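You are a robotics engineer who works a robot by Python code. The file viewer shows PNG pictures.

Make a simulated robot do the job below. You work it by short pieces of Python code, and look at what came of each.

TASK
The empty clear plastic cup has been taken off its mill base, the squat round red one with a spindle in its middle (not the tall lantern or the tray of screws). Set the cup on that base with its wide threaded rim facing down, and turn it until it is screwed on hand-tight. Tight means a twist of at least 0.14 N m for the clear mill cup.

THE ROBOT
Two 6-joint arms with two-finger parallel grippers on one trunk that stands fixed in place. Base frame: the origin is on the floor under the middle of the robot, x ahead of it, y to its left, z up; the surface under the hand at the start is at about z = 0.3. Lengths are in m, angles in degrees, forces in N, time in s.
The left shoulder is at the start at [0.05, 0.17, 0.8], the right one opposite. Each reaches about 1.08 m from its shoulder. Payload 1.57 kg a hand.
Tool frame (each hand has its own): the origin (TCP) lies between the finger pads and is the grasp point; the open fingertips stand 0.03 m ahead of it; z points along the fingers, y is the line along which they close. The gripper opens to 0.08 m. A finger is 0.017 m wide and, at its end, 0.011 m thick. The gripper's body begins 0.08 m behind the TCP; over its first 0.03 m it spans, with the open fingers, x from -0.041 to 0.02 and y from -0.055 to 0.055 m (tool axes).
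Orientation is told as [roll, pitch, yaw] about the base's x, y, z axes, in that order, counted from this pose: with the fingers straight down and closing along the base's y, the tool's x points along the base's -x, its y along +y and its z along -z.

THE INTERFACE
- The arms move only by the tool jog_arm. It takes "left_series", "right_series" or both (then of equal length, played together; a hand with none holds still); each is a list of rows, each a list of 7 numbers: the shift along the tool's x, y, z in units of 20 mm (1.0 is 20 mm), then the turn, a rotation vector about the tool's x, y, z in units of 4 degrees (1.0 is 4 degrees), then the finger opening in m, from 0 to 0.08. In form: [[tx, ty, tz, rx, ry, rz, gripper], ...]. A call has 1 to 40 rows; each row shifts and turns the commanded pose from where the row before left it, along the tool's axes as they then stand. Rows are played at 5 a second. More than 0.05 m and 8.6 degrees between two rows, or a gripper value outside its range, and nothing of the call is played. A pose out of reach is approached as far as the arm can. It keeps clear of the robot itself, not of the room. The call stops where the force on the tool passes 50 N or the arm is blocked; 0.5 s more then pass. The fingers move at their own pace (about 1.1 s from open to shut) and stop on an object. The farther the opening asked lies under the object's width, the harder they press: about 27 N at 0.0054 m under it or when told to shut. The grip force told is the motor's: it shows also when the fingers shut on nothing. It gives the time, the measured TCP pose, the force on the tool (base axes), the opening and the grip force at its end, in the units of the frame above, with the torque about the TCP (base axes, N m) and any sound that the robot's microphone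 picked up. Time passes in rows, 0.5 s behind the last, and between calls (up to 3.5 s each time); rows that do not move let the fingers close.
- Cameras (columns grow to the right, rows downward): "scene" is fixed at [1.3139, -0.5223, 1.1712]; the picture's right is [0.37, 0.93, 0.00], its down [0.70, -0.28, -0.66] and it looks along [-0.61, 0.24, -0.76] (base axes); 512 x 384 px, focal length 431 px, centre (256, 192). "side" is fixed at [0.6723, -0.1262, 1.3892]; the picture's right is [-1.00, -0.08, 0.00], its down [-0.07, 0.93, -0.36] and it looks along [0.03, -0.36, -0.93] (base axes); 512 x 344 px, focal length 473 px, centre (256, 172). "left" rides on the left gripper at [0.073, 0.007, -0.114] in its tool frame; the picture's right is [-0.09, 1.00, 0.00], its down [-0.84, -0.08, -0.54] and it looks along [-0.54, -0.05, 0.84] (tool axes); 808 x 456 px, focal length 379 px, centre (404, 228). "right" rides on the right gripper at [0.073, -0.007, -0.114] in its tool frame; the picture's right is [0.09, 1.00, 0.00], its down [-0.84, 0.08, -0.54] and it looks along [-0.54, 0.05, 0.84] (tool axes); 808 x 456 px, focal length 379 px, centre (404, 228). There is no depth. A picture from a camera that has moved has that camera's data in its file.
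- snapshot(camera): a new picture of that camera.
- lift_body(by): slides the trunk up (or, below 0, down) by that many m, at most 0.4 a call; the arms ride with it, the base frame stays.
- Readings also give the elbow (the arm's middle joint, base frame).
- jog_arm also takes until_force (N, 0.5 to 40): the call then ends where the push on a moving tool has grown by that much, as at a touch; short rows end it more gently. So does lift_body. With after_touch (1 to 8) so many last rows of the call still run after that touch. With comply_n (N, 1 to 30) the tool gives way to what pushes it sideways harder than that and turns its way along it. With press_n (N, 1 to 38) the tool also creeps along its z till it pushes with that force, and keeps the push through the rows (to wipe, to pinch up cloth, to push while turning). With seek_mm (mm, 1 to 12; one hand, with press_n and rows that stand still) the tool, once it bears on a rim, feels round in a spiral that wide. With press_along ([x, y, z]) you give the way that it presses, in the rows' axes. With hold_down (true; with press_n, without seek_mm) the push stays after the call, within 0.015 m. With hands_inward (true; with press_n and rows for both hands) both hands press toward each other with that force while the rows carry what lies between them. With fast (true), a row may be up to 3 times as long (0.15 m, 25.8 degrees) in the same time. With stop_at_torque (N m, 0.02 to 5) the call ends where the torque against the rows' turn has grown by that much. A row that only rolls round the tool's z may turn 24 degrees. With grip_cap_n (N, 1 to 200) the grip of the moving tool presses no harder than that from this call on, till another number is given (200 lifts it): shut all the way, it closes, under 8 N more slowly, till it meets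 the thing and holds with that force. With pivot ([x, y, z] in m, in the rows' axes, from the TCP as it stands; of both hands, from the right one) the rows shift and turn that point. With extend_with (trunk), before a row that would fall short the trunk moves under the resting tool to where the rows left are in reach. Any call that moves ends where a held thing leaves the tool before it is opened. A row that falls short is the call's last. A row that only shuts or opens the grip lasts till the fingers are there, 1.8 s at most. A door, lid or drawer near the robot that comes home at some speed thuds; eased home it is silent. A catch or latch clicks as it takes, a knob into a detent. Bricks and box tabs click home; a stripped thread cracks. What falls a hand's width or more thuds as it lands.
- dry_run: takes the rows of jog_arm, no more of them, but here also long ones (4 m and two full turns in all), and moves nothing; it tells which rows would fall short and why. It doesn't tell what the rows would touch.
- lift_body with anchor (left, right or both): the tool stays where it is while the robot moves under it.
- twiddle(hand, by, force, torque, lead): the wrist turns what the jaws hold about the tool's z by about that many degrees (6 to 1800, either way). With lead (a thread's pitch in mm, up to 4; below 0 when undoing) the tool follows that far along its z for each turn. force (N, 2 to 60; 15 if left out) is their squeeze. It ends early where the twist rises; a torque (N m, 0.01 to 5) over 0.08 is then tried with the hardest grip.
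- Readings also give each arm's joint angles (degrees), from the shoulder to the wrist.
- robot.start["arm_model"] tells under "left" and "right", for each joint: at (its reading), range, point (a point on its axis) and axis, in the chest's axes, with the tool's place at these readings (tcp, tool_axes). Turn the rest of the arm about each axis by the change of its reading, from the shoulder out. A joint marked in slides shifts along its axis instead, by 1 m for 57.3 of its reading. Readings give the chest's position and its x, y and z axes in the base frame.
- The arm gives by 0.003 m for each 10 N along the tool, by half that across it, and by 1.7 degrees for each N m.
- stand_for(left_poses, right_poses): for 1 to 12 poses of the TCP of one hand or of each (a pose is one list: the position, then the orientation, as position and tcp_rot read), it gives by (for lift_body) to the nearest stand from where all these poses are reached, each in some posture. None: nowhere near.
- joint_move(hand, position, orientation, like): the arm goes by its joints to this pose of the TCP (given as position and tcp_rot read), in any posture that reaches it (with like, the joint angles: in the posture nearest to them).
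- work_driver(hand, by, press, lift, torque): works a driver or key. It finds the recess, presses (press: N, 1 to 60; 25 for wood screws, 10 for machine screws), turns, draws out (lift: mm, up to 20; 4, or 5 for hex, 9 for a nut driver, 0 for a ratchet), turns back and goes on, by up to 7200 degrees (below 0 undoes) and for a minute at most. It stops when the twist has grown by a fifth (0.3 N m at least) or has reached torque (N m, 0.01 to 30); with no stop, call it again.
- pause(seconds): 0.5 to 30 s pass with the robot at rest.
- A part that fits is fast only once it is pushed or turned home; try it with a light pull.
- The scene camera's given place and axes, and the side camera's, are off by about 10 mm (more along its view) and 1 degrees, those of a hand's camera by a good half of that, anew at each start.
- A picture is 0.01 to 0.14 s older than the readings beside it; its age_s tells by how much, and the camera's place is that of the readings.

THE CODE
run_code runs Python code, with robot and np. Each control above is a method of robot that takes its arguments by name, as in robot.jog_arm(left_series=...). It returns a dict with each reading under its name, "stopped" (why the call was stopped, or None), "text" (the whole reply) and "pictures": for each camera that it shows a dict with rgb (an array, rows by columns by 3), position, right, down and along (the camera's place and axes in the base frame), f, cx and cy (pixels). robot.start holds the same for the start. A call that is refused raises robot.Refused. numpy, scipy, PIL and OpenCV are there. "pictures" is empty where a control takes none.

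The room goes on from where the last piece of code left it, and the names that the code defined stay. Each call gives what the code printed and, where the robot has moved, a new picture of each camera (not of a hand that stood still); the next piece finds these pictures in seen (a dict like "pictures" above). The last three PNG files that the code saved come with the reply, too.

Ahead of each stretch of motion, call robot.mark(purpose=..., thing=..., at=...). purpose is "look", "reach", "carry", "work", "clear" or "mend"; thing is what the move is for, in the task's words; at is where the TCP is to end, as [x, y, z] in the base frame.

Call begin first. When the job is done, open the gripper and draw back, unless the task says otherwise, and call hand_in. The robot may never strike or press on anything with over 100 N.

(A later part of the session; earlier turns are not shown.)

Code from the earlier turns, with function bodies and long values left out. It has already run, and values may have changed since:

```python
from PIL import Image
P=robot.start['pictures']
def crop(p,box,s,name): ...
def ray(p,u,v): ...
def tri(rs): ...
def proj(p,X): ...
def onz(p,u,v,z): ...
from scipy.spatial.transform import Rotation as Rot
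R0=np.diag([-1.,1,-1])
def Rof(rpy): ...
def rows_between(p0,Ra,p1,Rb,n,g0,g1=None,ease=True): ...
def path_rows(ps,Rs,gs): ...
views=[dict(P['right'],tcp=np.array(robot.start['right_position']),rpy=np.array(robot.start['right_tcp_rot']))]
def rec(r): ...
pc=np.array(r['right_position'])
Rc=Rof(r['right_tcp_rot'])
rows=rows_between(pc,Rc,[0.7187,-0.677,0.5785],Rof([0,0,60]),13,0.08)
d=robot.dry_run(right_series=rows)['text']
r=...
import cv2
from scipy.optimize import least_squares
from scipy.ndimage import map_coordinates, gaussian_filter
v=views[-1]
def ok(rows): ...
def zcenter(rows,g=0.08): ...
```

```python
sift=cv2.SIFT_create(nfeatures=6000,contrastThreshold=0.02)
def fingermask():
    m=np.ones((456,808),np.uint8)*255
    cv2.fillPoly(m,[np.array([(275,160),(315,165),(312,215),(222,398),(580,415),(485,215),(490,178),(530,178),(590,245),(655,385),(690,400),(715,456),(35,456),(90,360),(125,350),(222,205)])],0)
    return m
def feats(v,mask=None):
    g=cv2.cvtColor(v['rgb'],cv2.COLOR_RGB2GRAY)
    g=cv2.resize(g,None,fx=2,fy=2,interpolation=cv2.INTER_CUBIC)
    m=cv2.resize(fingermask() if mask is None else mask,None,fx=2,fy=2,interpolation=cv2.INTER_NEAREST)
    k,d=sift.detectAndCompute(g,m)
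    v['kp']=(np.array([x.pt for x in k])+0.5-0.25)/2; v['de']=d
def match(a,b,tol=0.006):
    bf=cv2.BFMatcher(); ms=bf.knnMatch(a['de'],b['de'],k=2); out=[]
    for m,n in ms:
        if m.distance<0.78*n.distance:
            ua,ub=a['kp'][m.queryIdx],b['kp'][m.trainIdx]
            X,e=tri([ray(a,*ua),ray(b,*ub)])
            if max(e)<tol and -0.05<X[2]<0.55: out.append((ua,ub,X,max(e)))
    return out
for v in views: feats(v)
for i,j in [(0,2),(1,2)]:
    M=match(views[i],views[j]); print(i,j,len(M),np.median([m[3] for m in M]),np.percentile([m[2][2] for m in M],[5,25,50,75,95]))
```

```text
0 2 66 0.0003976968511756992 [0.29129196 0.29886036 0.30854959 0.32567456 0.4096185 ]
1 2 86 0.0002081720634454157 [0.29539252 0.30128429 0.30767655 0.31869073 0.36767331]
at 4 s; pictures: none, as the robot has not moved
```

```python
from PIL import ImageDraw
camR=np.array([[0.0931,0.9956,0.0],[-0.8380,0.0783,-0.540],[-0.5376,0.0503,0.8417]]).T  # columns right,down,along in tool
U,_,Vt=np.linalg.svd(camR);camR=U@Vt
camT=np.array([0.073,-0.0066,-0.1137])
toolcam=dict(position=camT,right=camR[:,0],down=camR[:,1],along=camR[:,2],f=379.,cx=404.,cy=228.)
def overlay(v,box,s,pts,name,lines=None):
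    im=Image.fromarray(v['rgb']).crop(box); im=im.resize((im.width*s,im.height*s),Image.BICUBIC)
    d=ImageDraw.Draw(im)
    for q in pts:
        x,y=(q[0]-box[0])*s,(q[1]-box[1])*s; d.ellipse([x-2,y-2,x+2,y+2],fill=(0,255,0))
    im.save(name)
pts=proj(toolcam,np.array([[x,y,z] for x in(-0.0085,0.0085) for y in (-0.051,-0.04,0.04,0.051) for z in (0.03,)]+[[x,y,z] for x in(-0.0085,0.0085) for y in (-0.04,0.04) for z in np.arange(-0.07,0.03,0.01)]))
vv=dict(views[0]); vv['rgb']=(255*(views[2]['rgb']/255.)**0.6).astype(np.uint8)
overlay(vv,(180,150,340,310),6,pts,'a.png')
overlay(vv,(470,160,630,320),6,pts,'b.png')
overlay(vv,(0,100,808,456),2,pts,'c.png')
```

```text
at 4 s; pictures: a.png, b.png, c.png
```

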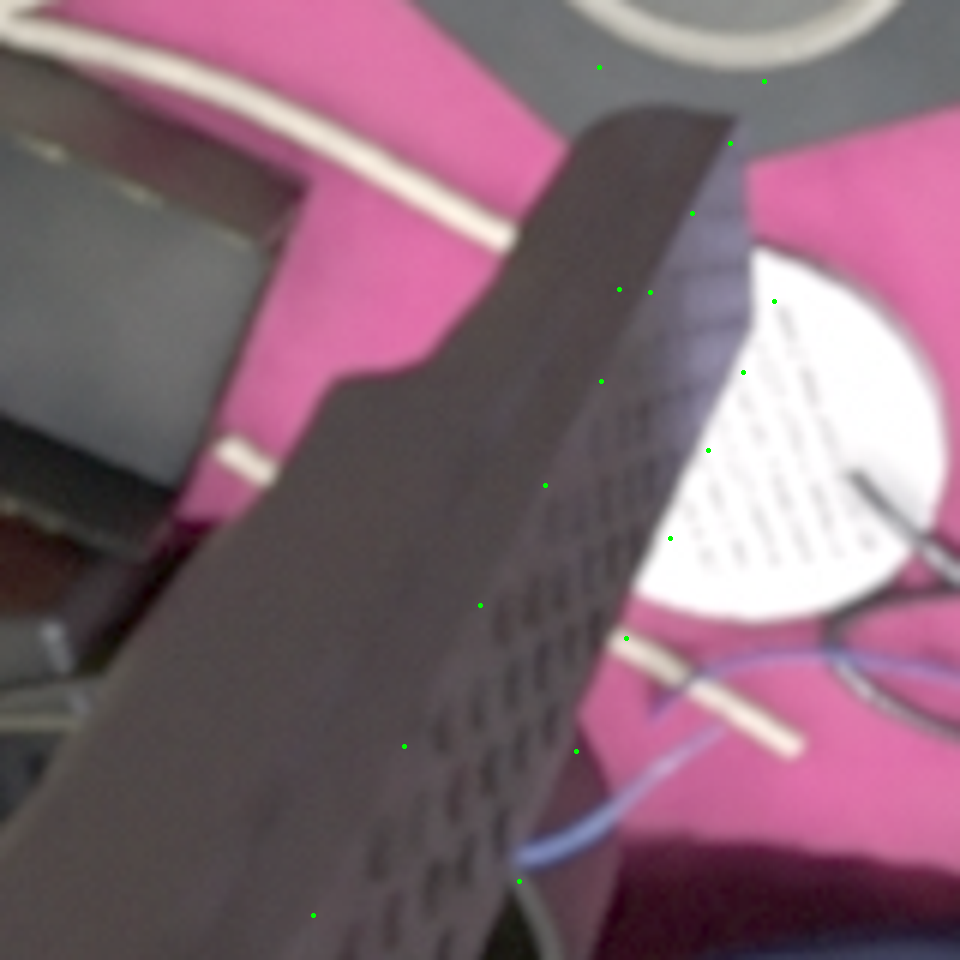

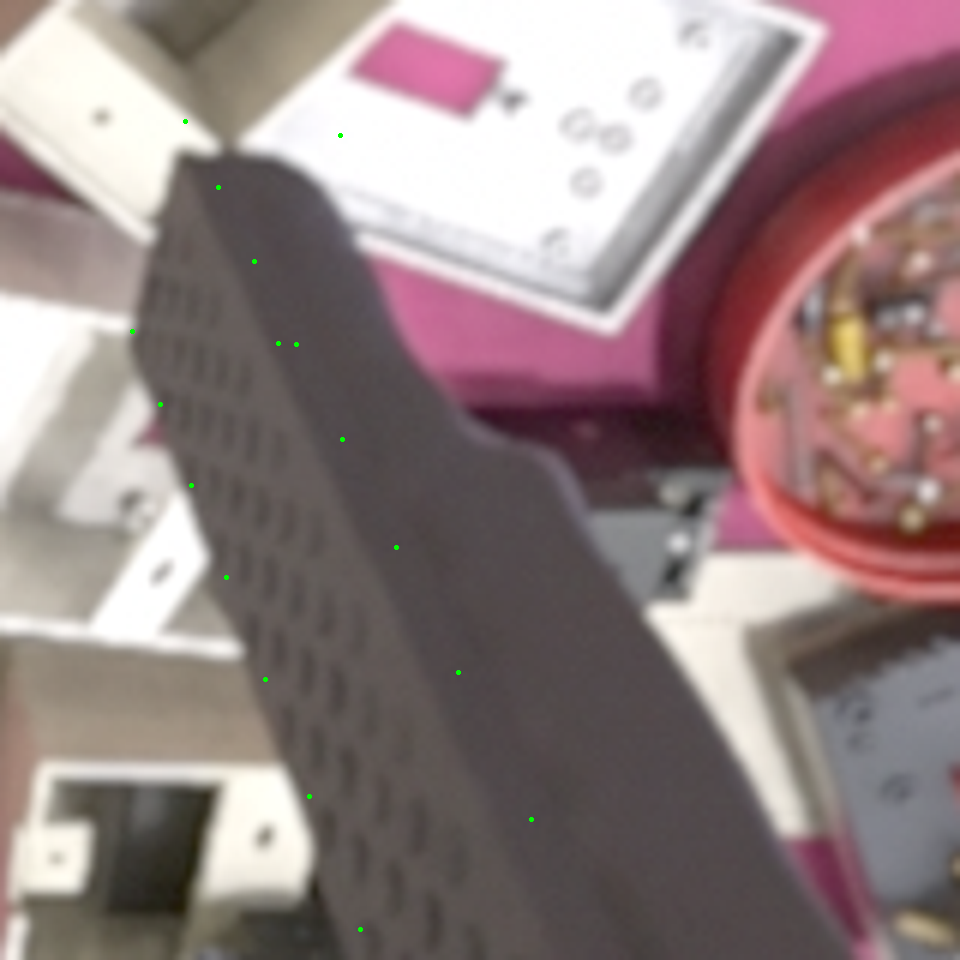

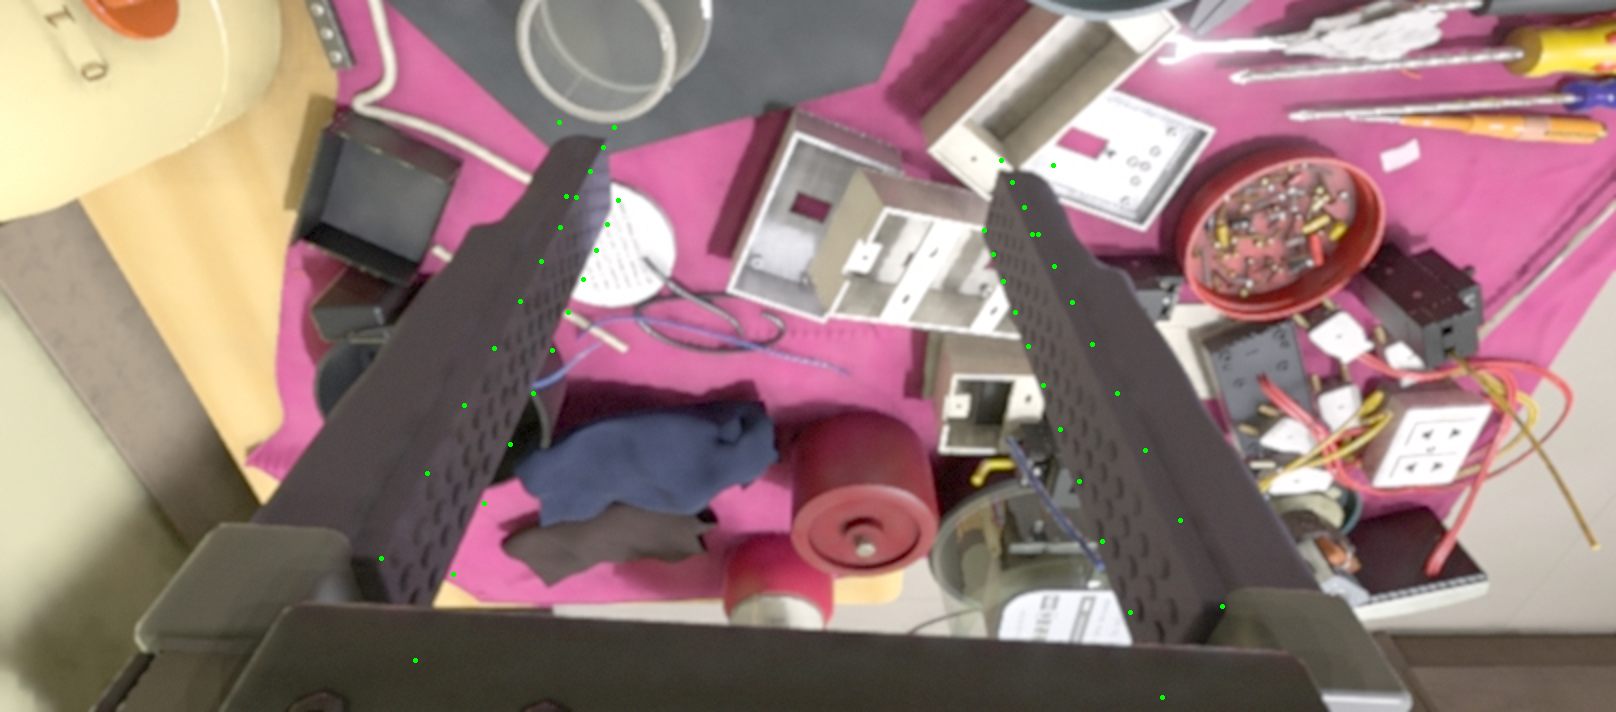

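```python
from scipy.sparse import lil_matrix
def toolpose(v):
    Rc=np.stack([v['right'],v['down'],v['along']],1); U,_,Vt=np.linalg.svd(Rc); Rc=U@Vt
    R=Rc@camR.T; return np.array(v['position'])-R@camT,R
def truecam(v,x,dp=None):
    p,R=toolpose(v)
    if dp is not None:
        p=p+dp[:3]; R=Rot.from_rotvec(dp[3:]).as_matrix()@R
    Rc=R@Rot.from_rotvec(x[3:6]).as_matrix()@camR
    return dict(position=p+R@(camT+x[:3]),right=Rc[:,0],down=Rc[:,1],along=Rc[:,2],f=379.,cx=404.,cy=228.,rgb=v['rgb'])
def toolcamx(x):
    Rc=Rot.from_rotvec(x[3:6]).as_matrix()@camR
    return dict(position=camT+x[:3],right=Rc[:,0],down=Rc[:,1],along=Rc[:,2],f=379.,cx=404.,cy=228.)
def rays(c,uv):
    d=c['along'][None]+np.outer((uv[:,0]-c['cx'])/c['f'],c['right'])+np.outer((uv[:,1]-c['cy'])/c['f'],c['down'])
    return d/np.linalg.norm(d,axis=1,keepdims=True)
tipobs=np.array([[304.5,187.1],[495.7,201.0]])
def BA(pairs,tipsig=2.0,sp=0.0004,sr=0.08):
    n=len(views)
    def res(x):
        cs=[truecam(v,x,x[6+6*i:12+6*i]) for i,v in enumerate(views)]
        out=[x[:3]/0.003,x[3:6]/np.radians(0.4),(x[6:].reshape(n,6)/np.array([sp]*3+[np.radians(sr)]*3)).ravel()]
        out.append(((proj(toolcamx(x),np.array([[0,-0.04,0.03],[0,0.04,0.03]]))-tipobs)/tipsig).ravel())
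        for (i,j),(ua,ub) in pairs.items():
            da,db=rays(cs[i],ua),rays(cs[j],ub); b=cs[j]['position']-cs[i]['position']; b=b/np.linalg.norm(b)
            na=np.cross(b,da);nb=np.cross(b,db)
            e=np.sum(na*db,1)/np.sqrt(np.sum(na**2,1)+np.sum(nb**2,1))*379/0.4
            out.append(np.sign(e)*np.sqrt(4*np.log1p(e**2/4)))
        return np.concatenate(out)
    s=least_squares(res,np.zeros(6+6*n),x_scale=1e-3)
    C=np.linalg.inv(s.jac.T@s.jac)
    print('mount mm',np.round(s.x[:3]*1e3,2),'+-',np.round(np.sqrt(np.diag(C))[:3]*1e3,2),'deg',np.round(np.degrees(s.x[3:6]),2),'+-',np.round(np.degrees(np.sqrt(np.diag(C))[3:6]),2))
    print('tip res',s.fun[6+6*n:10+6*n]*tipsig,'rms',np.sqrt(np.mean(s.fun[10+6*n:]**2)))
    print(np.round(s.x[6:].reshape(n,6)*np.array([1e3]*3+[57.3]*3),2))
    return s.x
pairs={}
def addpair(i,j):
    M=match(views[i],views[j],0.003)
    print(i,j,len(M))
    if len(M)>5: pairs[(i,j)]=(np.array([m[0] for m in M]),np.array([m[1] for m in M]))
for i,j in [(0,2),(1,2)]: addpair(i,j)
X=BA(pairs)
cams=[truecam(v,X,X[6+6*i:12+6*i]) for i,v in enumerate(views)]
for v in views:
    p,R=toolpose(v); print(np.round(p,4),v['tcp'],np.round(Rot.from_matrix(R@R0.T).as_euler('xyz',degrees=True),2),v['rpy'])
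def circ(c,r,th): return np.stack([c[0]+r*np.cos(th),c[1]+r*np.sin(th),np.full(len(th),c[2])],1)
def ridge(cam,c,r,w=0.003,sign=1,n=72,mask=None,chan=None,edge=False):
    g=cam['rgb'].astype(float); g=g.mean(2) if chan is None else g@np.array(chan)
    g=gaussian_filter(g,0.6)
    out=[];rs=np.linspace(r-w,r+w,61)
    for t in np.linspace(0,2*np.pi,n,endpoint=False):
        uv=proj(cam,np.stack([c[0]+rs*np.cos(t),c[1]+rs*np.sin(t),np.full(len(rs),c[2])],1))
        if uv.min()<2 or uv[:,0].max()>cam['rgb'].shape[1]-2 or uv[:,1].max()>cam['rgb'].shape[0]-2: continue
        if mask is not None and (mask[uv[:,1].astype(int),uv[:,0].astype(int)]==0).any(): continue
        s=sign*map_coordinates(g,[uv[:,1]-0.5,uv[:,0]-0.5],order=3)
        if edge: s=np.gradient(s)
        k=np.argmax(s)
        if 3<k<57: out.append(uv[k])
    return np.array(out)
def fitcirc(cs,uvs,c0,r0,fixz=None):
    def res(q):
        o=[]
        z=q[2] if fixz is None else fixz
        for c,uv in zip(cs,uvs):
            if len(uv)==0: continue
            d=rays(c,uv); Xp=c['position']+d*((z-c['position'][2])/d[:,2])[:,None]
            o.append((np.hypot(Xp[:,0]-q[0],Xp[:,1]-q[1])-q[3])*1e3)
        return np.concatenate(o)
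    s=least_squares(res,[*c0,r0],loss='cauchy',f_scale=0.3,x_scale=1e-3)
    if fixz is not None: s.x[2]=fixz
    return s.x,np.median(np.abs(s.fun))
fm=fingermask()
for nm,uv,z,rr in [('top',(240+408/7,45+540/7),0.372,0.031),('bot',(240+510/7,45+398/7),0.307,0.040)]:
    c=onz(cams[2],*uv,z)
    for it in range(3):
        uvs=[ridge(k,c,rr,mask=fm) for k in cams]
        q,e=fitcirc(cams,uvs,c,rr); c=q[:3];rr=q[3]
    print(nm,np.round(q,4),e,[len(u) for u in uvs])
```

```text
0 2 61
1 2 79
mount mm [0.64 0.83 2.59] +- [1.05 0.83 1.66] deg [-0.15 -0.09  0.39] +- [0.17 0.18 0.21]
tip res [ 0.82984748 -0.6347407   0.14076928 -0.08578063] rms 0.9280024737416861
[[-0.25 -0.32  0.16  0.01 -0.02  0.01]
 [ 0.18  0.23 -0.02 -0.01 -0.   -0.02]
 [ 0.07  0.08 -0.13 -0.01  0.01  0.  ]]
[ 0.4979 -0.5472  0.578 ] [ 0.4981 -0.5485  0.5784] [ 0.01 -0.07  0.  ] [0.1 0.  0. ]
[ 0.5087 -0.5557  0.5793] [ 0.5092 -0.5557  0.5796] [0.06 0.05 3.14] [0.1 0.1 3.1]
[ 0.6407 -0.6324  0.5786] [ 0.6402 -0.6337  0.5779] [-0.18 -0.21 39.32] [ 0.   0.1 39.4]
top [ 0.7244 -0.6763  0.3658  0.0314] 0.20425707643130855 [31, 22, 72]
bot [ 0.7245 -0.6769  0.3049  0.0411] 0.20169655574220346 [29, 21, 66]
at 4 s; pictures: none, as the robot has not moved
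```

```python
def Rtilt(yaw,n):  # n: down direction in tool axes (nx,ny)
    return Rof([-np.degrees(n[1]),-np.degrees(n[0]),yaw])
pc=np.array([0.6405,-0.6328,0.5785]);Rc=Rtilt(39.35,(0.0034,0.0055))
rows=rows_between(pc,Rc,[0.7245,-0.6766,0.5785],Rof([0,0,55]),8,0.08)
print(zcenter(rows), zcenter(rows+[[-3,0,0,0,0,0,0.08]]), zcenter(rows+[[0,3,0,0,0,0,0.08]]))
for k in range(1,9): print(k,zcenter(rows[:k]))
```

```text
([-3.9921875, 1.1484375], -1.421875) ([-4.1015625, 0.8203125], -1.640625) ([-3.6640625, 1.3671875], -1.1484375)
1 ([-2.5703125, 2.4609375], -0.0546875)
2 ([-2.5703125, 2.3515625], -0.109375)
3 ([-3.2265625, 1.8046875], -0.7109375)
4 ([-3.3359375, 1.6953125], -0.8203125)
5 ([-3.9921875, 1.0390625], -1.4765625)
6 ([-4.1015625, 0.9296875], -1.5859375)
7 ([-4.1015625, 0.9296875], -1.5859375)
8 ([-3.9921875, 1.1484375], -1.421875)
at 4 s; pictures: scene, side
```

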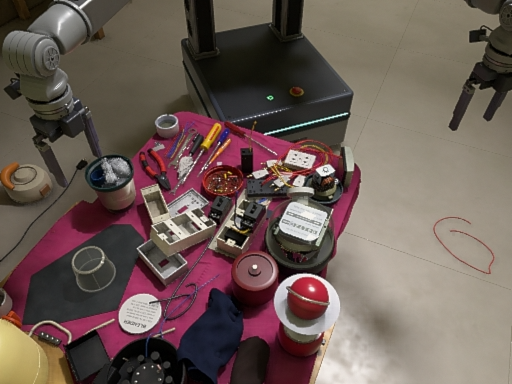

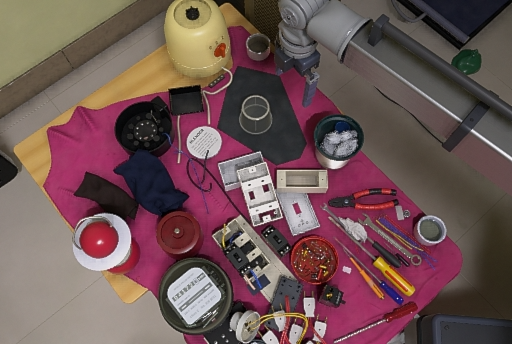

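```python
print(np.round(rows,3))
for row in ([0,0,0],[1,0,0],[-1,0,0],[0,1,0],[0,-1,0],[4,0,0],[-4,0,0],[0,4,0],[0,-4,0],[10,0,0],[0,10,0]):
    print(row,zcenter([row+[0,0,0,0.08]]), zcenter([row+[0,0,0,0.08],[0,0,0,0,0,0,0.08]]))
```

```text
[[-0.08  -0.187  0.001 -0.004  0.002 -0.168  0.08 ]
 [-0.205 -0.496  0.003 -0.01   0.004 -0.443  0.08 ]
 [-0.268 -0.71   0.004 -0.014  0.006 -0.627  0.08 ]
 [-0.271 -0.826  0.004 -0.016  0.007 -0.718  0.08 ]
 [-0.229 -0.839  0.003 -0.016  0.007 -0.718  0.08 ]
 [-0.163 -0.741  0.002 -0.014  0.006 -0.627  0.08 ]
 [-0.092 -0.529  0.001 -0.01   0.004 -0.443  0.08 ]
 [-0.029 -0.201  0.    -0.004  0.002 -0.168  0.08 ]]
[0, 0, 0] ([-3.0078125, 2.8984375], -0.0546875) ([-3.0078125, 2.8984375], -0.0546875)
[1, 0, 0] ([-2.3515625, 2.6796875], 0.1640625) ([-2.8984375, 2.8984375], 0.0)
[-1, 0, 0] ([-2.3515625, 2.6796875], 0.1640625) ([-3.0078125, 2.8984375], -0.0546875)
[0, 1, 0] ([-2.4609375, 2.5703125], 0.0546875) ([-3.0078125, 2.8984375], -0.0546875)
[0, -1, 0] ([-2.3515625, 2.6796875], 0.1640625) ([-2.8984375, 3.0078125], 0.0546875)
[4, 0, 0] ([-2.1328125, 2.8984375], 0.3828125) ([-3.0078125, 2.8984375], -0.0546875)
[-4, 0, 0] ([-2.2421875, 2.7890625], 0.2734375) ([-3.2265625, 2.7890625], -0.21875)
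[0, 4, 0] ([-2.3515625, 2.6796875], 0.1640625) ([-3.3359375, 2.6796875], -0.328125)
[0, -4, 0] ([-1.9140625, 3.0078125], 0.546875) ([-2.8984375, 3.0078125], 0.0546875)
[10, 0, 0] ([-3.6640625, 1.1484375], -1.2578125) ([-3.6640625, 2.2421875], -0.7109375)
[0, 10, 0] ([-4.2109375, 0.4921875], -1.859375) ([-4.3203125, 1.6953125], -1.3125)
at 4 s; pictures: scene, side
```

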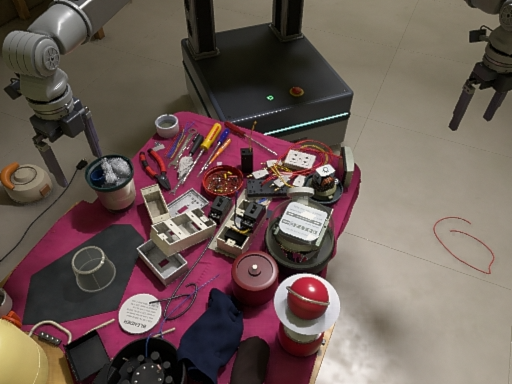

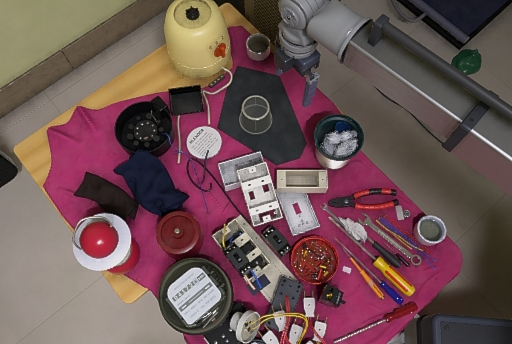

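```python
for n,tl in [(8,(0,0)),(12,(0,0)),(16,(0,0)),(8,(0.002,0.0025)),(12,(0.002,0.0025))]:
    Rc=Rtilt(39.35,tl)
    rows=rows_between(pc,Rc,[0.7245,-0.6766,0.5785],Rof([0,0,55]),n,0.08)
    print(n,tl,[round(zcenter(rows[:k]+[[0,0,0,0,0,0,0.08]])[1],2) for k in range(2,n+1,2)])
```

```text
8 (0, 0) [-0.38, -0.88, -0.93, -0.77]
12 (0, 0) [-0.44, -0.88, -0.88, -0.77, -0.66, -0.27]
16 (0, 0) [-0.44, -0.88, -0.88, -0.77, -0.66, -0.33, -0.05, 0.11]
8 (0.002, 0.0025) [-0.38, -0.88, -1.04, -0.98]
12 (0.002, 0.0025) [-0.44, -0.88, -0.93, -0.88, -0.77, -0.44]
at 4 s; pictures: scene, side
```

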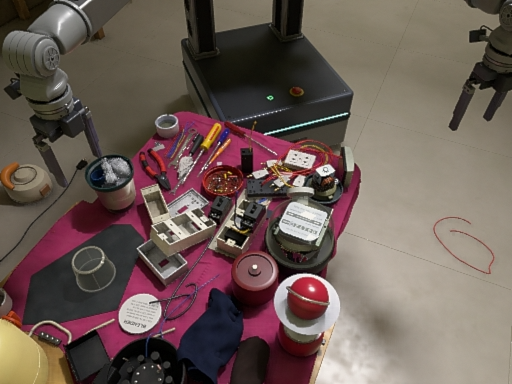

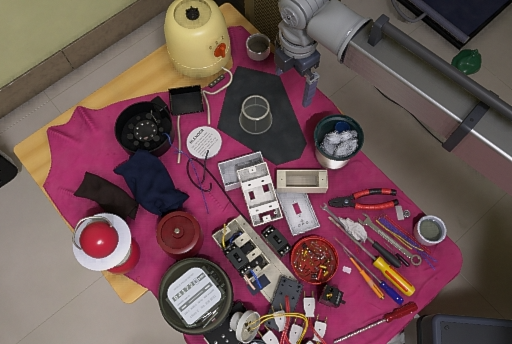

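```python
Rc=Rtilt(39.35,(0.001,0.002))
rows=rows_between(pc,Rc,[0.7245,-0.6766,0.5788],Rof([0,0,55]),8,0.08)
assert ok(rows)
r=robot.jog_arm(right_series=rows); rec(r)
p,R=toolpose(views[-1]);print(np.round(p,4),np.round(Rot.from_matrix(R@R0.T).as_euler('xyz',degrees=True),2))
if np.hypot(p[0]-0.7245,p[1]+0.6766)<0.006:
    r=robot.lift_body(by=-0.16); rec(r)
    p,R=toolpose(views[-1]);print(np.round(p,4),np.round(Rot.from_matrix(R@R0.T).as_euler('xyz',degrees=True),2))
```

```text
time: 5.9
left_position: [0.793, 0.1696, 0.5783]
left_tcp_rot: [0.1, 0.1, -0.1]
left_wrist_force: [0.6, 0.1, 0.0]
left_ft_torque: [0.02, -0.02, 0.0]
left_opening: 0.08
left_grip_force: 0.0
left_joint angles: [0.0, 0.0, 8.9, 10.7, 0.0, -90.0, 0.0]
left_elbow: [0.6915, 0.1721, 0.8036]
right_position: [0.7254, -0.6748, 0.5787]
right_tcp_rot: [0.3, 0.0, 54.9]
right_wrist_force: [0.6, 1.1, 0.0]
right_ft_torque: [-0.04, -0.01, -0.01]
right_opening: 0.08
right_grip_force: 0.0
right_joint angles: [36.8, 0.0, 12.7, 12.7, 0.0, -90.2, -91.7]
right_elbow: [0.6457, -0.6154, 0.8012]
right joints allow a turn about the tool's z of: [260.0, -80.0]
trunk travel left (down, up): [-0.305, 0.665]
chest position: [0.0004, -0.0004, 0.7991]
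chest axes: [[1.0, 0.0, -0.0009], [0.0, 1.0, 0.0007], [0.0009, -0.0007, 1.0]]
[ 0.7266 -0.6731  0.5784] [ 0.36 -0.08 54.92]
time: 8.3
left_position: [0.7935, 0.1703, 0.4181]
left_tcp_rot: [0.1, 0.1, -0.1]
left_wrist_force: [-0.8, 1.0, 0.6]
left_ft_torque: [-0.01, -0.01, 0.01]
left_opening: 0.08
left_grip_force: 0.0
left_joint angles: [0.0, 0.0, 8.9, 10.7, 0.0, -90.0, 0.0]
left_elbow: [0.6925, 0.1746, 0.6398]
right_position: [0.7245, -0.6756, 0.4178]
right_tcp_rot: [0.3, 0.0, 54.9]
right_wrist_force: [-0.6, 0.4, 0.4]
right_ft_torque: [0.01, -0.01, -0.02]
right_opening: 0.08
right_grip_force: 0.1
right_joint angles: [36.8, 0.0, 12.7, 12.7, 0.0, -90.2, -91.7]
right_elbow: [0.6462, -0.6186, 0.6403]
trunk travel left (down, up): [-0.145, 0.825]
chest position: [-0.0003, 0.0008, 0.6397]
chest axes: [[1.0, 0.0, -0.0008], [0.0, 1.0, 0.0007], [0.0008, -0.0007, 1.0]]
[ 0.7256 -0.6742  0.4178] [ 0.22 -0.28 54.81]
at 8 s; pictures: scene, right, left, side
```

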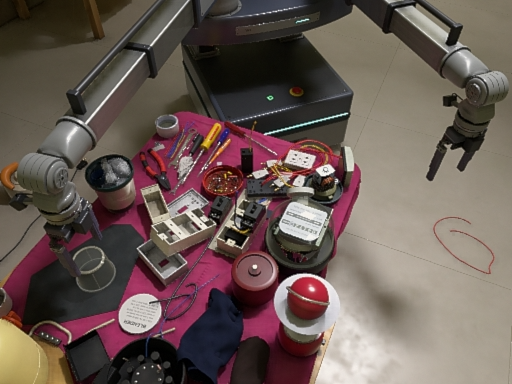

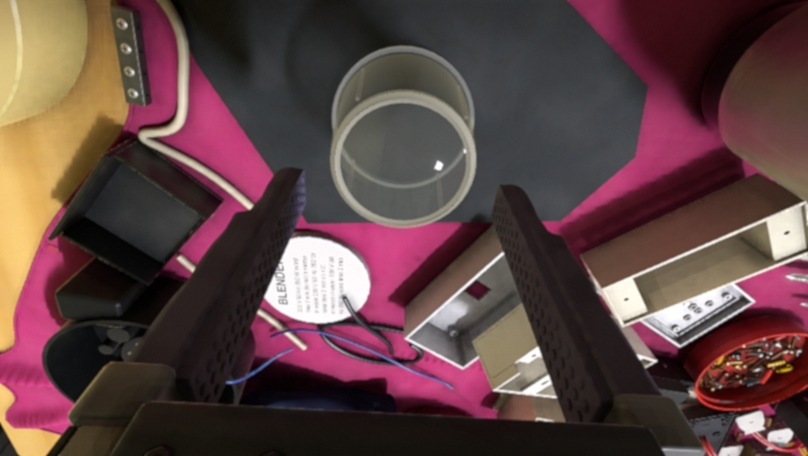

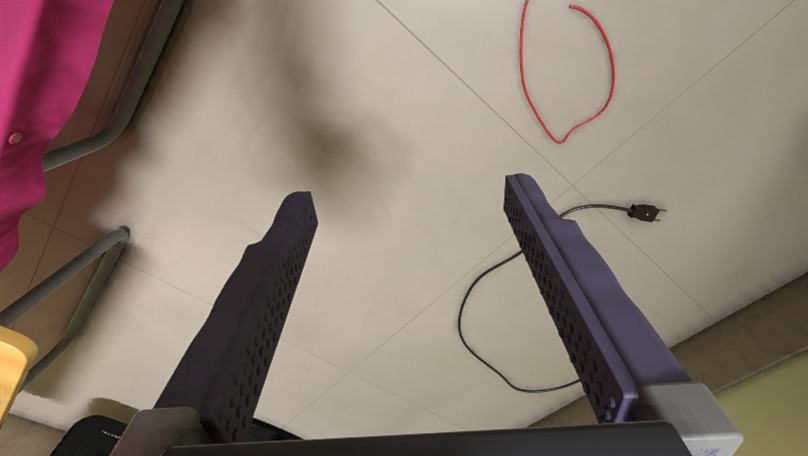

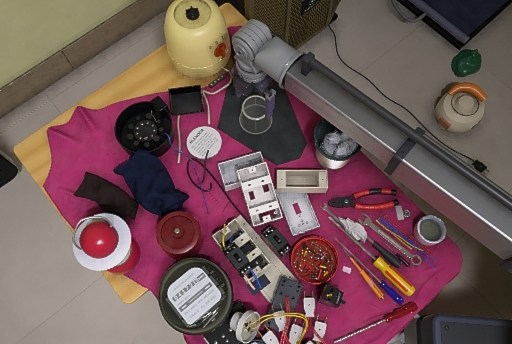

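```python
for v in views[3:]: feats(v)
for i,j in [(0,3),(1,3),(2,3),(2,4),(3,4),(0,4)]: addpair(i,j)
X=BA(pairs,sp=0.0007,sr=0.12)
cams=[truecam(v,X,X[6+6*i:12+6*i]) for i,v in enumerate(views)]
def esttool(i):
    p,R=toolpose(views[i]); dp=X[6+6*i:12+6*i]
    return p+dp[:3],Rot.from_rotvec(dp[3:]).as_matrix()@R
for i,v in enumerate(views):
    p,R=esttool(i); print(np.round(p,4),v['tcp'],np.round(Rot.from_matrix(R@R0.T).as_euler('xyz',degrees=True),2),v['rpy'])
fit={}
for nm,c,rr in [('top',[0.7244,-0.6763,0.3658],0.0314),('bot',[0.7245,-0.6769,0.3049],0.0411)]:
    for it in range(3):
        uvs=[ridge(k,c,rr,mask=fm) for k in cams]
        q,e=fitcirc(cams,uvs,c,rr); c=q[:3];rr=q[3]
    p,R=esttool(4)
    fit[nm]=q
    print(nm,np.round(q,4),e,[len(u) for u in uvs],'in tool',np.round(R.T@(q[:3]-p),4))
th=np.linspace(0,2*np.pi,60)
overlay(cams[4],(310,35,500,240),5,np.vstack([proj(cams[4],circ(q[:3],q[3],th)) for q in fit.values()]),'a.png')
crop(views[3],(330,0,490,160),6,'b.png')
```

```text
0 3 32
1 3 35
2 3 211
2 4 49
3 4 73
0 4 12
mount mm [0.8  1.72 2.13] +- [1.01 0.78 1.6 ] deg [ 0.33 -0.05  0.06] +- [0.14 0.14 0.19]
tip res [ 0.85706399 -1.28754332 -0.47541261  0.94581223] rms 1.1303444337076254
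[[-0.34 -0.67  0.27 -0.01 -0.06  0.03]
 [ 0.24  0.32  0.01 -0.05 -0.    0.01]
 [-0.1   1.23 -0.18 -0.01  0.21  0.03]
 [ 0.09 -1.09 -0.35  0.02  0.   -0.06]
 [ 0.11  0.21  0.25  0.01 -0.16  0.  ]]
[ 0.4976 -0.5479  0.5783] [ 0.4981 -0.5485  0.5784] [ 0.   -0.13  0.03] [0.1 0.  0. ]
[ 0.509  -0.5554  0.5793] [ 0.5092 -0.5557  0.5796] [0.02 0.05 3.15] [0.1 0.1 3.1]
[ 0.6406 -0.6311  0.5785] [ 0.6402 -0.6337  0.5779] [-0.06 -0.04 39.35] [ 0.   0.1 39.4]
[ 0.7267 -0.6742  0.5781] [ 0.7254 -0.6748  0.5787] [ 0.37 -0.1  54.86] [ 0.3  0.  54.9]
[ 0.7257 -0.674   0.418 ] [ 0.7245 -0.6756  0.4178] [ 0.09 -0.38 54.82] [ 0.3  0.  54.9]
top [ 0.723  -0.6758  0.3697  0.0309] 0.20126247350138982 [31, 22, 72, 68, 71] in tool [0.0033 0.0011 0.0483]
bot [ 0.7238 -0.677   0.3075  0.0409] 0.10632121195702088 [29, 22, 66, 64, 66] in tool [ 0.0043 -0.0003  0.1105]
at 8 s; pictures: a.png, b.png
```

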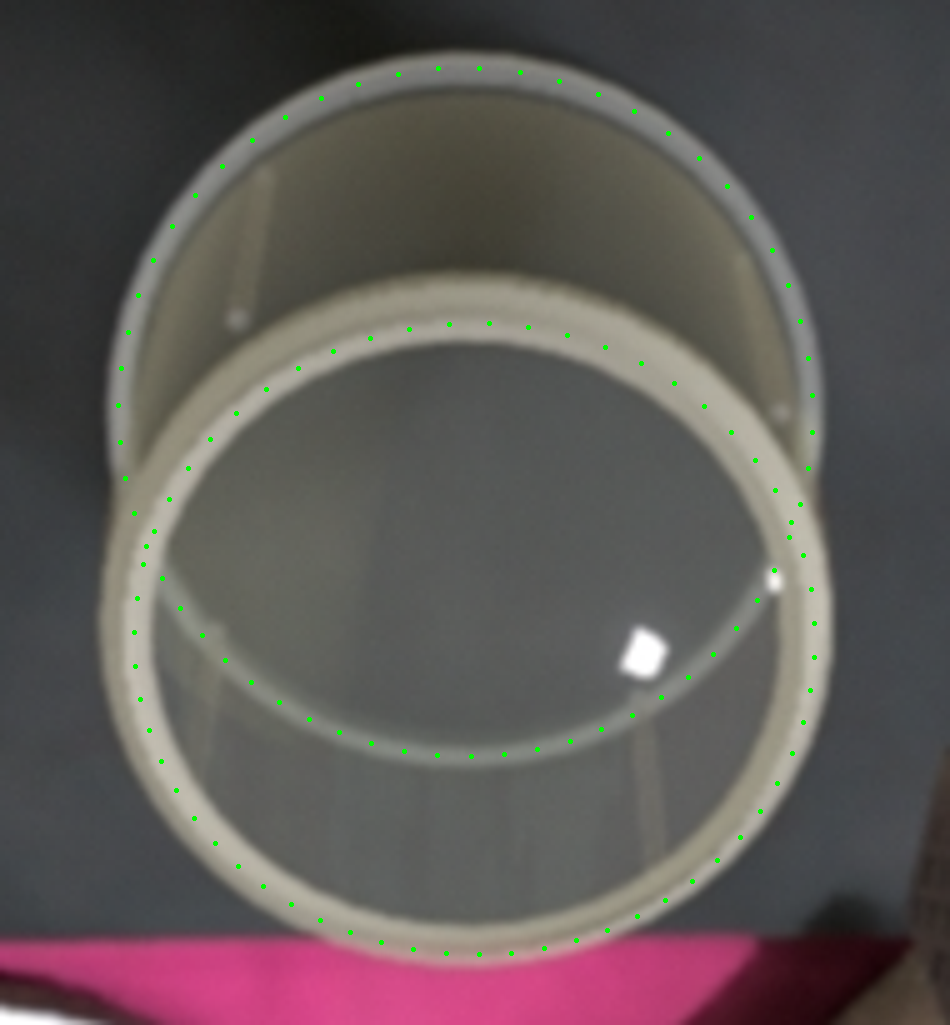

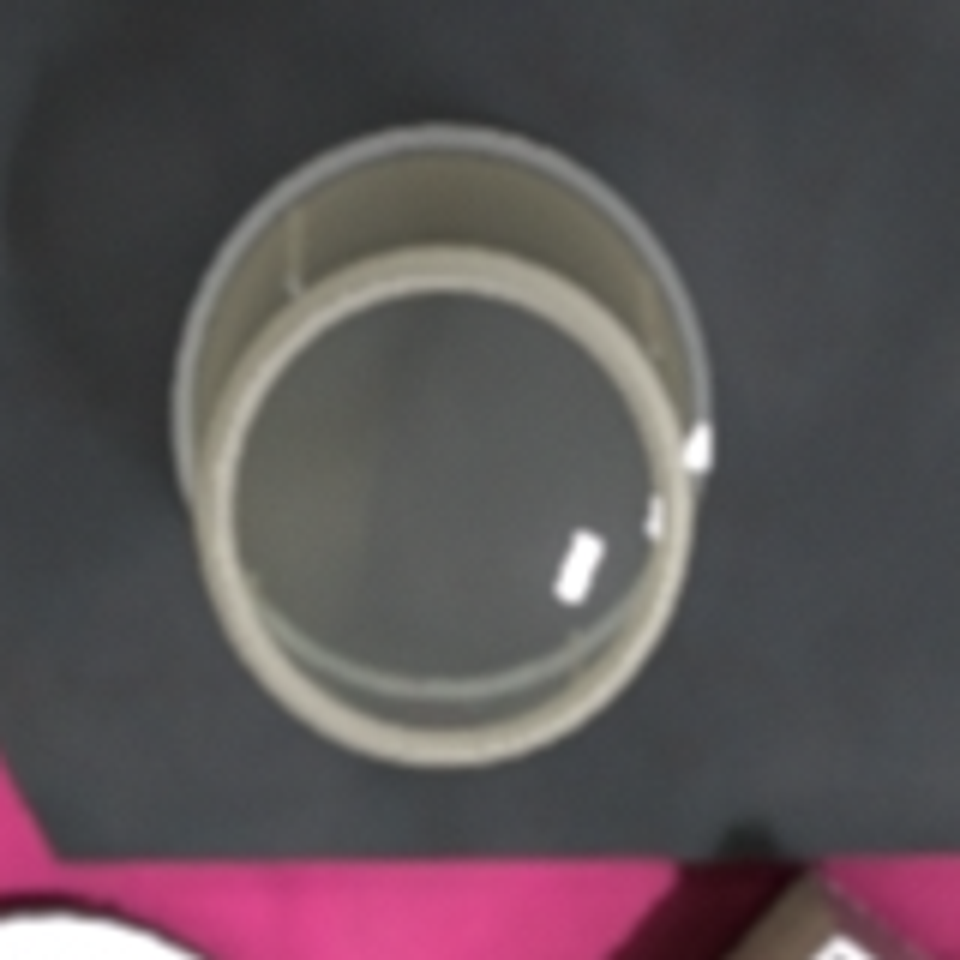

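```python
robot.mark(purpose='reach',thing='clear mill cup',at=[0.7235,-0.6765,0.378])
r=robot.lift_body(by=-0.040); rec(r)
feats(views[-1])
for i,j in [(4,5),(3,5),(2,5)]: addpair(i,j)
X=BA(pairs,sp=0.0007,sr=0.12)
cams=[truecam(v,X,X[6+6*i:12+6*i]) for i,v in enumerate(views)]
for nm in fit:
    c,rr=fit[nm][:3],fit[nm][3]
    for it in range(3):
        uvs=[ridge(k,c,rr,mask=fm) for k in cams]
        q,e=fitcirc(cams,uvs,c,rr); c=q[:3];rr=q[3]
    p,R=esttool(5)
    fit[nm]=q
    print(nm,np.round(q,4),e,[len(u) for u in uvs],'in tool',np.round(R.T@(q[:3]-p),4))
overlay(cams[5],(270,60,540,320),4,np.vstack([proj(cams[5],circ(q[:3],q[3],th)) for q in fit.values()]),'a.png')
```

```text
time: 9.4
left_position: [0.7929, 0.1702, 0.3793]
left_tcp_rot: [0.1, 0.1, -0.1]
left_wrist_force: [-0.2, 0.7, -0.2]
left_ft_torque: [0.02, 0.01, -0.01]
left_opening: 0.08
left_grip_force: 0.0
left_joint angles: [0.0, 0.0, 8.9, 10.7, 0.0, -90.0, 0.0]
left_elbow: [0.6921, 0.1695, 0.5971]
right_position: [0.7256, -0.6754, 0.3785]
right_tcp_rot: [0.3, 0.0, 54.9]
right_wrist_force: [-0.3, 0.3, 0.2]
right_ft_torque: [0.01, -0.01, -0.02]
right_opening: 0.08
right_grip_force: 0.2
right_joint angles: [36.8, 0.0, 12.7, 12.7, 0.0, -90.2, -91.7]
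right_elbow: [0.6452, -0.6169, 0.6005]
trunk travel left (down, up): [-0.105, 0.865]
chest position: [-0.0, -0.0008, 0.5992]
chest axes: [[1.0, 0.0, -0.0008], [0.0, 1.0, 0.0007], [0.0008, -0.0007, 1.0]]
4 5 212
3 5 21
2 5 23
mount mm [0.76 1.46 1.76] +- [0.98 0.76 1.59] deg [0.26 0.05 0.06] +- [0.13 0.13 0.19]
tip res [ 1.15236306 -1.04009654 -0.56965714  1.04294374] rms 1.3093586784059408
[[-0.46 -0.65  0.22 -0.01 -0.02  0.05]
 [ 0.2   0.29 -0.02 -0.05  0.02  0.02]
 [-0.06  1.45 -0.22  0.02  0.28  0.06]
 [-0.01 -0.87 -0.42  0.05  0.04 -0.06]
 [-0.4   0.59 -0.05  0.01 -0.05 -0.01]
 [ 0.73 -0.82  0.48  0.01 -0.24 -0.06]]
top [ 0.7223 -0.6756  0.3693  0.0309] 0.29474798583497763 [31, 22, 72, 68, 72, 60] in tool [0.0031 0.0017 0.0083]
bot [ 0.7229 -0.6768  0.3068  0.041 ] 0.19430689603674306 [29, 22, 66, 64, 66, 65] in tool [0.0041 0.0004 0.0708]
at 9 s; pictures: scene, right, left, side, a.png
```

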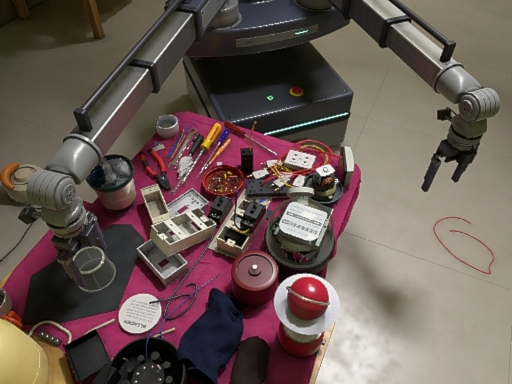

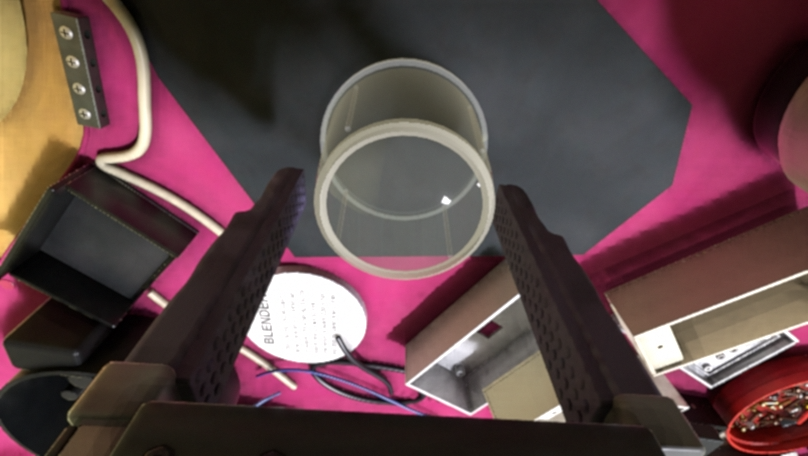

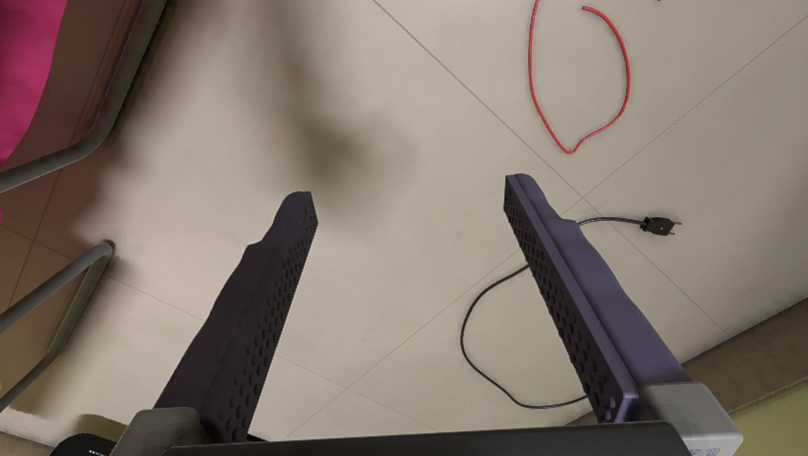

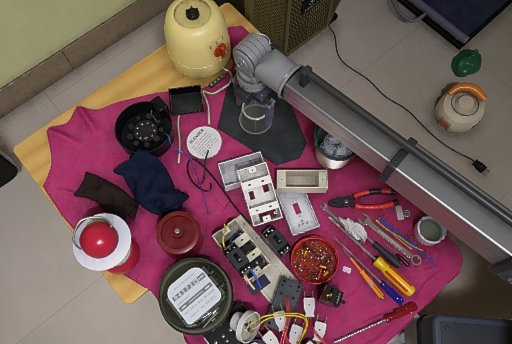

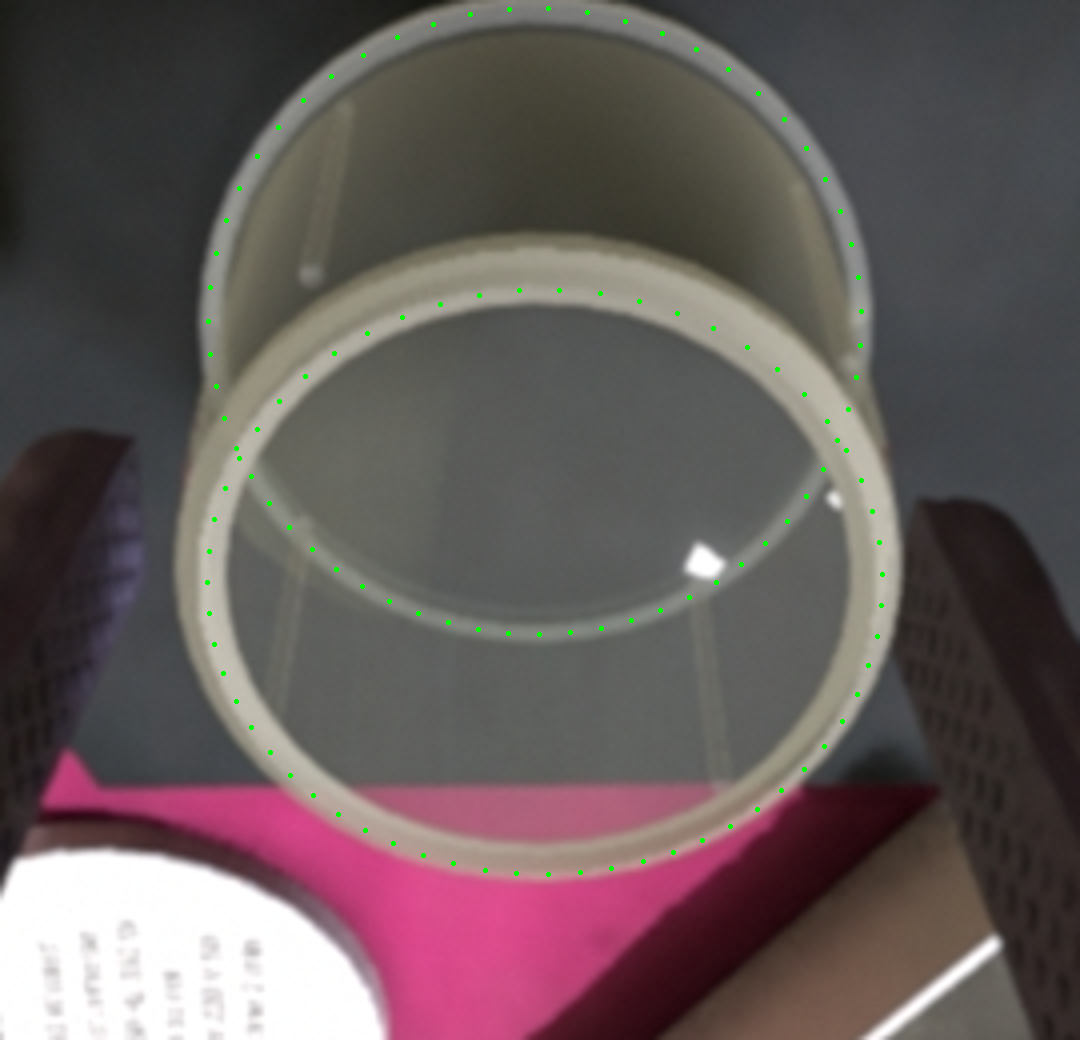

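```python
def und(uv,f,k1,cx=0,cy=0):
    d=(uv-np.array([404.+cx,228.+cy]))/f
    r2=np.sum(d*d,1,keepdims=True)
    return d*(1+k1*r2)*379+np.array([404.,228.])
def BA2(pairs,tipsig=1.5,sp=0.0007,sr=0.12,fs=4.,ks=0.05,cs_=3.):
    n=len(views)
    def res(y):
        x=y[:-4];f=379+y[-4]*1000;k1=y[-3]*10;cx,cy=y[-2]*1000,y[-1]*1000
        cs=[truecam(v,x,x[6+6*i:12+6*i]) for i,v in enumerate(views)]
        out=[x[:3]/0.003,x[3:6]/np.radians(0.4),(x[6:].reshape(n,6)/np.array([sp]*3+[np.radians(sr)]*3)).ravel()]
        out.append(((proj(toolcamx(x),np.array([[0,-0.04,0.03],[0,0.04,0.03]]))-und(tipobs,f,k1,cx,cy))/tipsig).ravel())
        out.append([(f-379)/fs,k1/ks,cx/cs_,cy/cs_])
        for (i,j),(ua,ub) in pairs.items():
            da,db=rays(cs[i],und(ua,f,k1,cx,cy)),rays(cs[j],und(ub,f,k1,cx,cy)); b=cs[j]['position']-cs[i]['position']; b=b/np.linalg.norm(b)
            na=np.cross(b,da);nb=np.cross(b,db)
            e=np.sum(na*db,1)/np.sqrt(np.sum(na**2,1)+np.sum(nb**2,1))*379/0.25
            out.append(np.sign(e)*np.sqrt(2*np.log1p(e**2/2)))
        return np.concatenate(out)
    s=least_squares(res,np.zeros(10+6*n),x_scale=1e-3)
    C=np.linalg.inv(s.jac.T@s.jac);sd=np.sqrt(np.diag(C))
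    print('mount mm',np.round(s.x[:3]*1e3,2),'+-',np.round(sd[:3]*1e3,2),'deg',np.round(np.degrees(s.x[3:6]),2),'+-',np.round(np.degrees(sd[3:6]),2))
    print('f,k1,cx,cy',379+s.x[-4]*1000,s.x[-3]*10,s.x[-2:]*1000,'+-',sd[-4]*1000,sd[-3]*10,sd[-2:]*1000)
    print('tip res',s.fun[6+6*n:10+6*n]*tipsig,'med',np.median(np.abs(s.fun[14+6*n:])),'cost',s.cost)
    k=14+6*n
    for key,(ua,ub) in pairs.items():
        print(key,len(ua),round(np.median(np.abs(s.fun[k:k+len(ua)])),2),end='; ');k+=len(ua)
    print();print(np.round(s.x[6:-4].reshape(n,6)*np.array([1e3]*3+[57.3]*3),2))
    return s.x
Y0=BA2(pairs,fs=0.01,ks=1e-4,cs_=0.01)
Y=BA2(pairs)
```

```text
mount mm [0.78 1.13 2.05] +- [0.82 0.63 1.32] deg [0.07 0.01 0.13] +- [0.12 0.12 0.17]
f,k1,cx,cy 379.0001584455223 4.384270765493202e-06 [5.52545408e-05 4.65859311e-05] +- 0.009999763699421444 9.984478271517296e-05 [0.00999939 0.00999973]
tip res [ 0.87063484 -0.73691144 -0.54286118  0.85498098] med 0.8187100661411614 cost 760.0944614410583
(0, 2) 61 0.64; (1, 2) 79 0.65; (0, 3) 32 0.92; (1, 3) 35 1.08; (2, 3) 211 0.75; (2, 4) 49 1.0; (3, 4) 73 0.89; (0, 4) 12 1.79; (4, 5) 212 0.93; (3, 5) 21 0.92; (2, 5) 23 1.16; 
[[-0.52 -0.72  0.16 -0.   -0.01  0.02]
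 [ 0.26  0.39 -0.11 -0.09  0.03  0.01]
 [-0.35  1.5  -0.35 -0.    0.2   0.04]
 [ 0.12 -1.09 -0.33  0.04 -0.02 -0.04]
 [-0.24  0.63  0.06  0.03  0.04  0.  ]
 [ 0.73 -0.71  0.58  0.05 -0.18 -0.04]]
mount mm [1.12 1.09 1.05] +- [0.92 0.65 1.37] deg [ 0.04 -0.29  0.19] +- [0.16 0.18 0.19]
f,k1,cx,cy 383.86257219224024 0.0008525199449745707 [-0.26621048  2.65986255] +- 1.6568892750909572 0.0021027404020405897 [1.01614502 1.43601685]
tip res [ 0.13129977 -0.88460814  0.01673374  0.65373309] med 0.823626441234356 cost 755.5317232337812
(0, 2) 61 0.62; (1, 2) 79 0.67; (0, 3) 32 0.89; (1, 3) 35 1.18; (2, 3) 211 0.72; (2, 4) 49 0.96; (3, 4) 73 0.89; (0, 4) 12 1.68; (4, 5) 212 0.93; (3, 5) 21 0.91; (2, 5) 23 1.12; 
[[-0.28 -0.73  0.05 -0.04 -0.08  0.01]
 [ 0.31  0.37 -0.03 -0.11 -0.02  0.  ]
 [-0.39  1.03 -0.05 -0.04  0.2   0.04]
 [-0.2  -1.54 -0.05  0.02  0.01 -0.04]
 [-0.23  1.   -0.18  0.03  0.09  0.01]
 [ 0.78 -0.14  0.25  0.07 -0.15 -0.03]]
at 9 s; pictures: none, as the robot has not moved
```

```python
X=Y0[:-4]
cams=[truecam(v,X,X[6+6*i:12+6*i]) for i,v in enumerate(views)]
for nm in fit:
    c,rr=fit[nm][:3],fit[nm][3]
    for it in range(3):
        uvs=[ridge(k,c,rr,mask=fm) for k in cams]
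        q,e=fitcirc(cams,uvs,c,rr); c=q[:3];rr=q[3]
    p,R=esttool(5); fit[nm]=q
    print(nm,np.round(q,4),e,'in tool',np.round(R.T@(q[:3]-p),4))
rows=[[0.09,0.018,0,0,0,0,0.08],[0.085,0.017,0,0,0,0,0.08],[0,0,0,0,0,0,0.0],[0,0,0,0,0,0,0.0],[0,0,0,0,0,0,0.0]]
assert ok(rows)
r=robot.jog_arm(right_series=rows,grip_cap_n=20); rec(r)
crop(views[-1],(270,40,540,320),4,'a.png')
```

```text
top [ 0.7223 -0.6752  0.3685  0.031 ] 0.2998342622716581 in tool [0.0029 0.0019 0.0092]
bot [ 0.7229 -0.6762  0.3058  0.0411] 0.1862373036174425 in tool [0.0038 0.0007 0.072 ]
time: 11.7
left_position: [0.7929, 0.1701, 0.3793]
left_tcp_rot: [0.1, 0.1, -0.1]
left_wrist_force: [-0.3, -0.4, -0.1]
left_mean force: [0.0, -0.21, 0.36]
left_ft_torque: [0.03, 0.02, 0.0]
left_opening: 0.08
left_grip_force: 0.0
left_joint angles: [0.0, 0.0, 8.9, 10.7, 0.0, -90.0, 0.0]
left_elbow: [0.6921, 0.1695, 0.5971]
right_position: [0.7231, -0.6779, 0.378]
right_tcp_rot: [0.3, 0.1, 54.9]
right_wrist_force: [-1.0, 0.2, 0.7]
right_mean force: [-0.36, 0.83, 0.62]
right_ft_torque: [-0.02, 0.03, 0.0]
right_opening: 0.071
right_grip_force: 15.1
right_joint angles: [37.0, 0.0, 12.7, 12.7, -0.1, -90.2, -91.9]
right_elbow: [0.6409, -0.6177, 0.6015]
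right joints allow a turn about the tool's z of: [260.0, -80.0]
trunk travel left (down, up): [-0.105, 0.865]
chest position: [-0.0, -0.0008, 0.5992]
chest axes: [[1.0, 0.0, -0.0008], [0.0, 1.0, 0.0007], [0.0008, -0.0007, 1.0]]
at 12 s; pictures: scene, right, side, a.png
```

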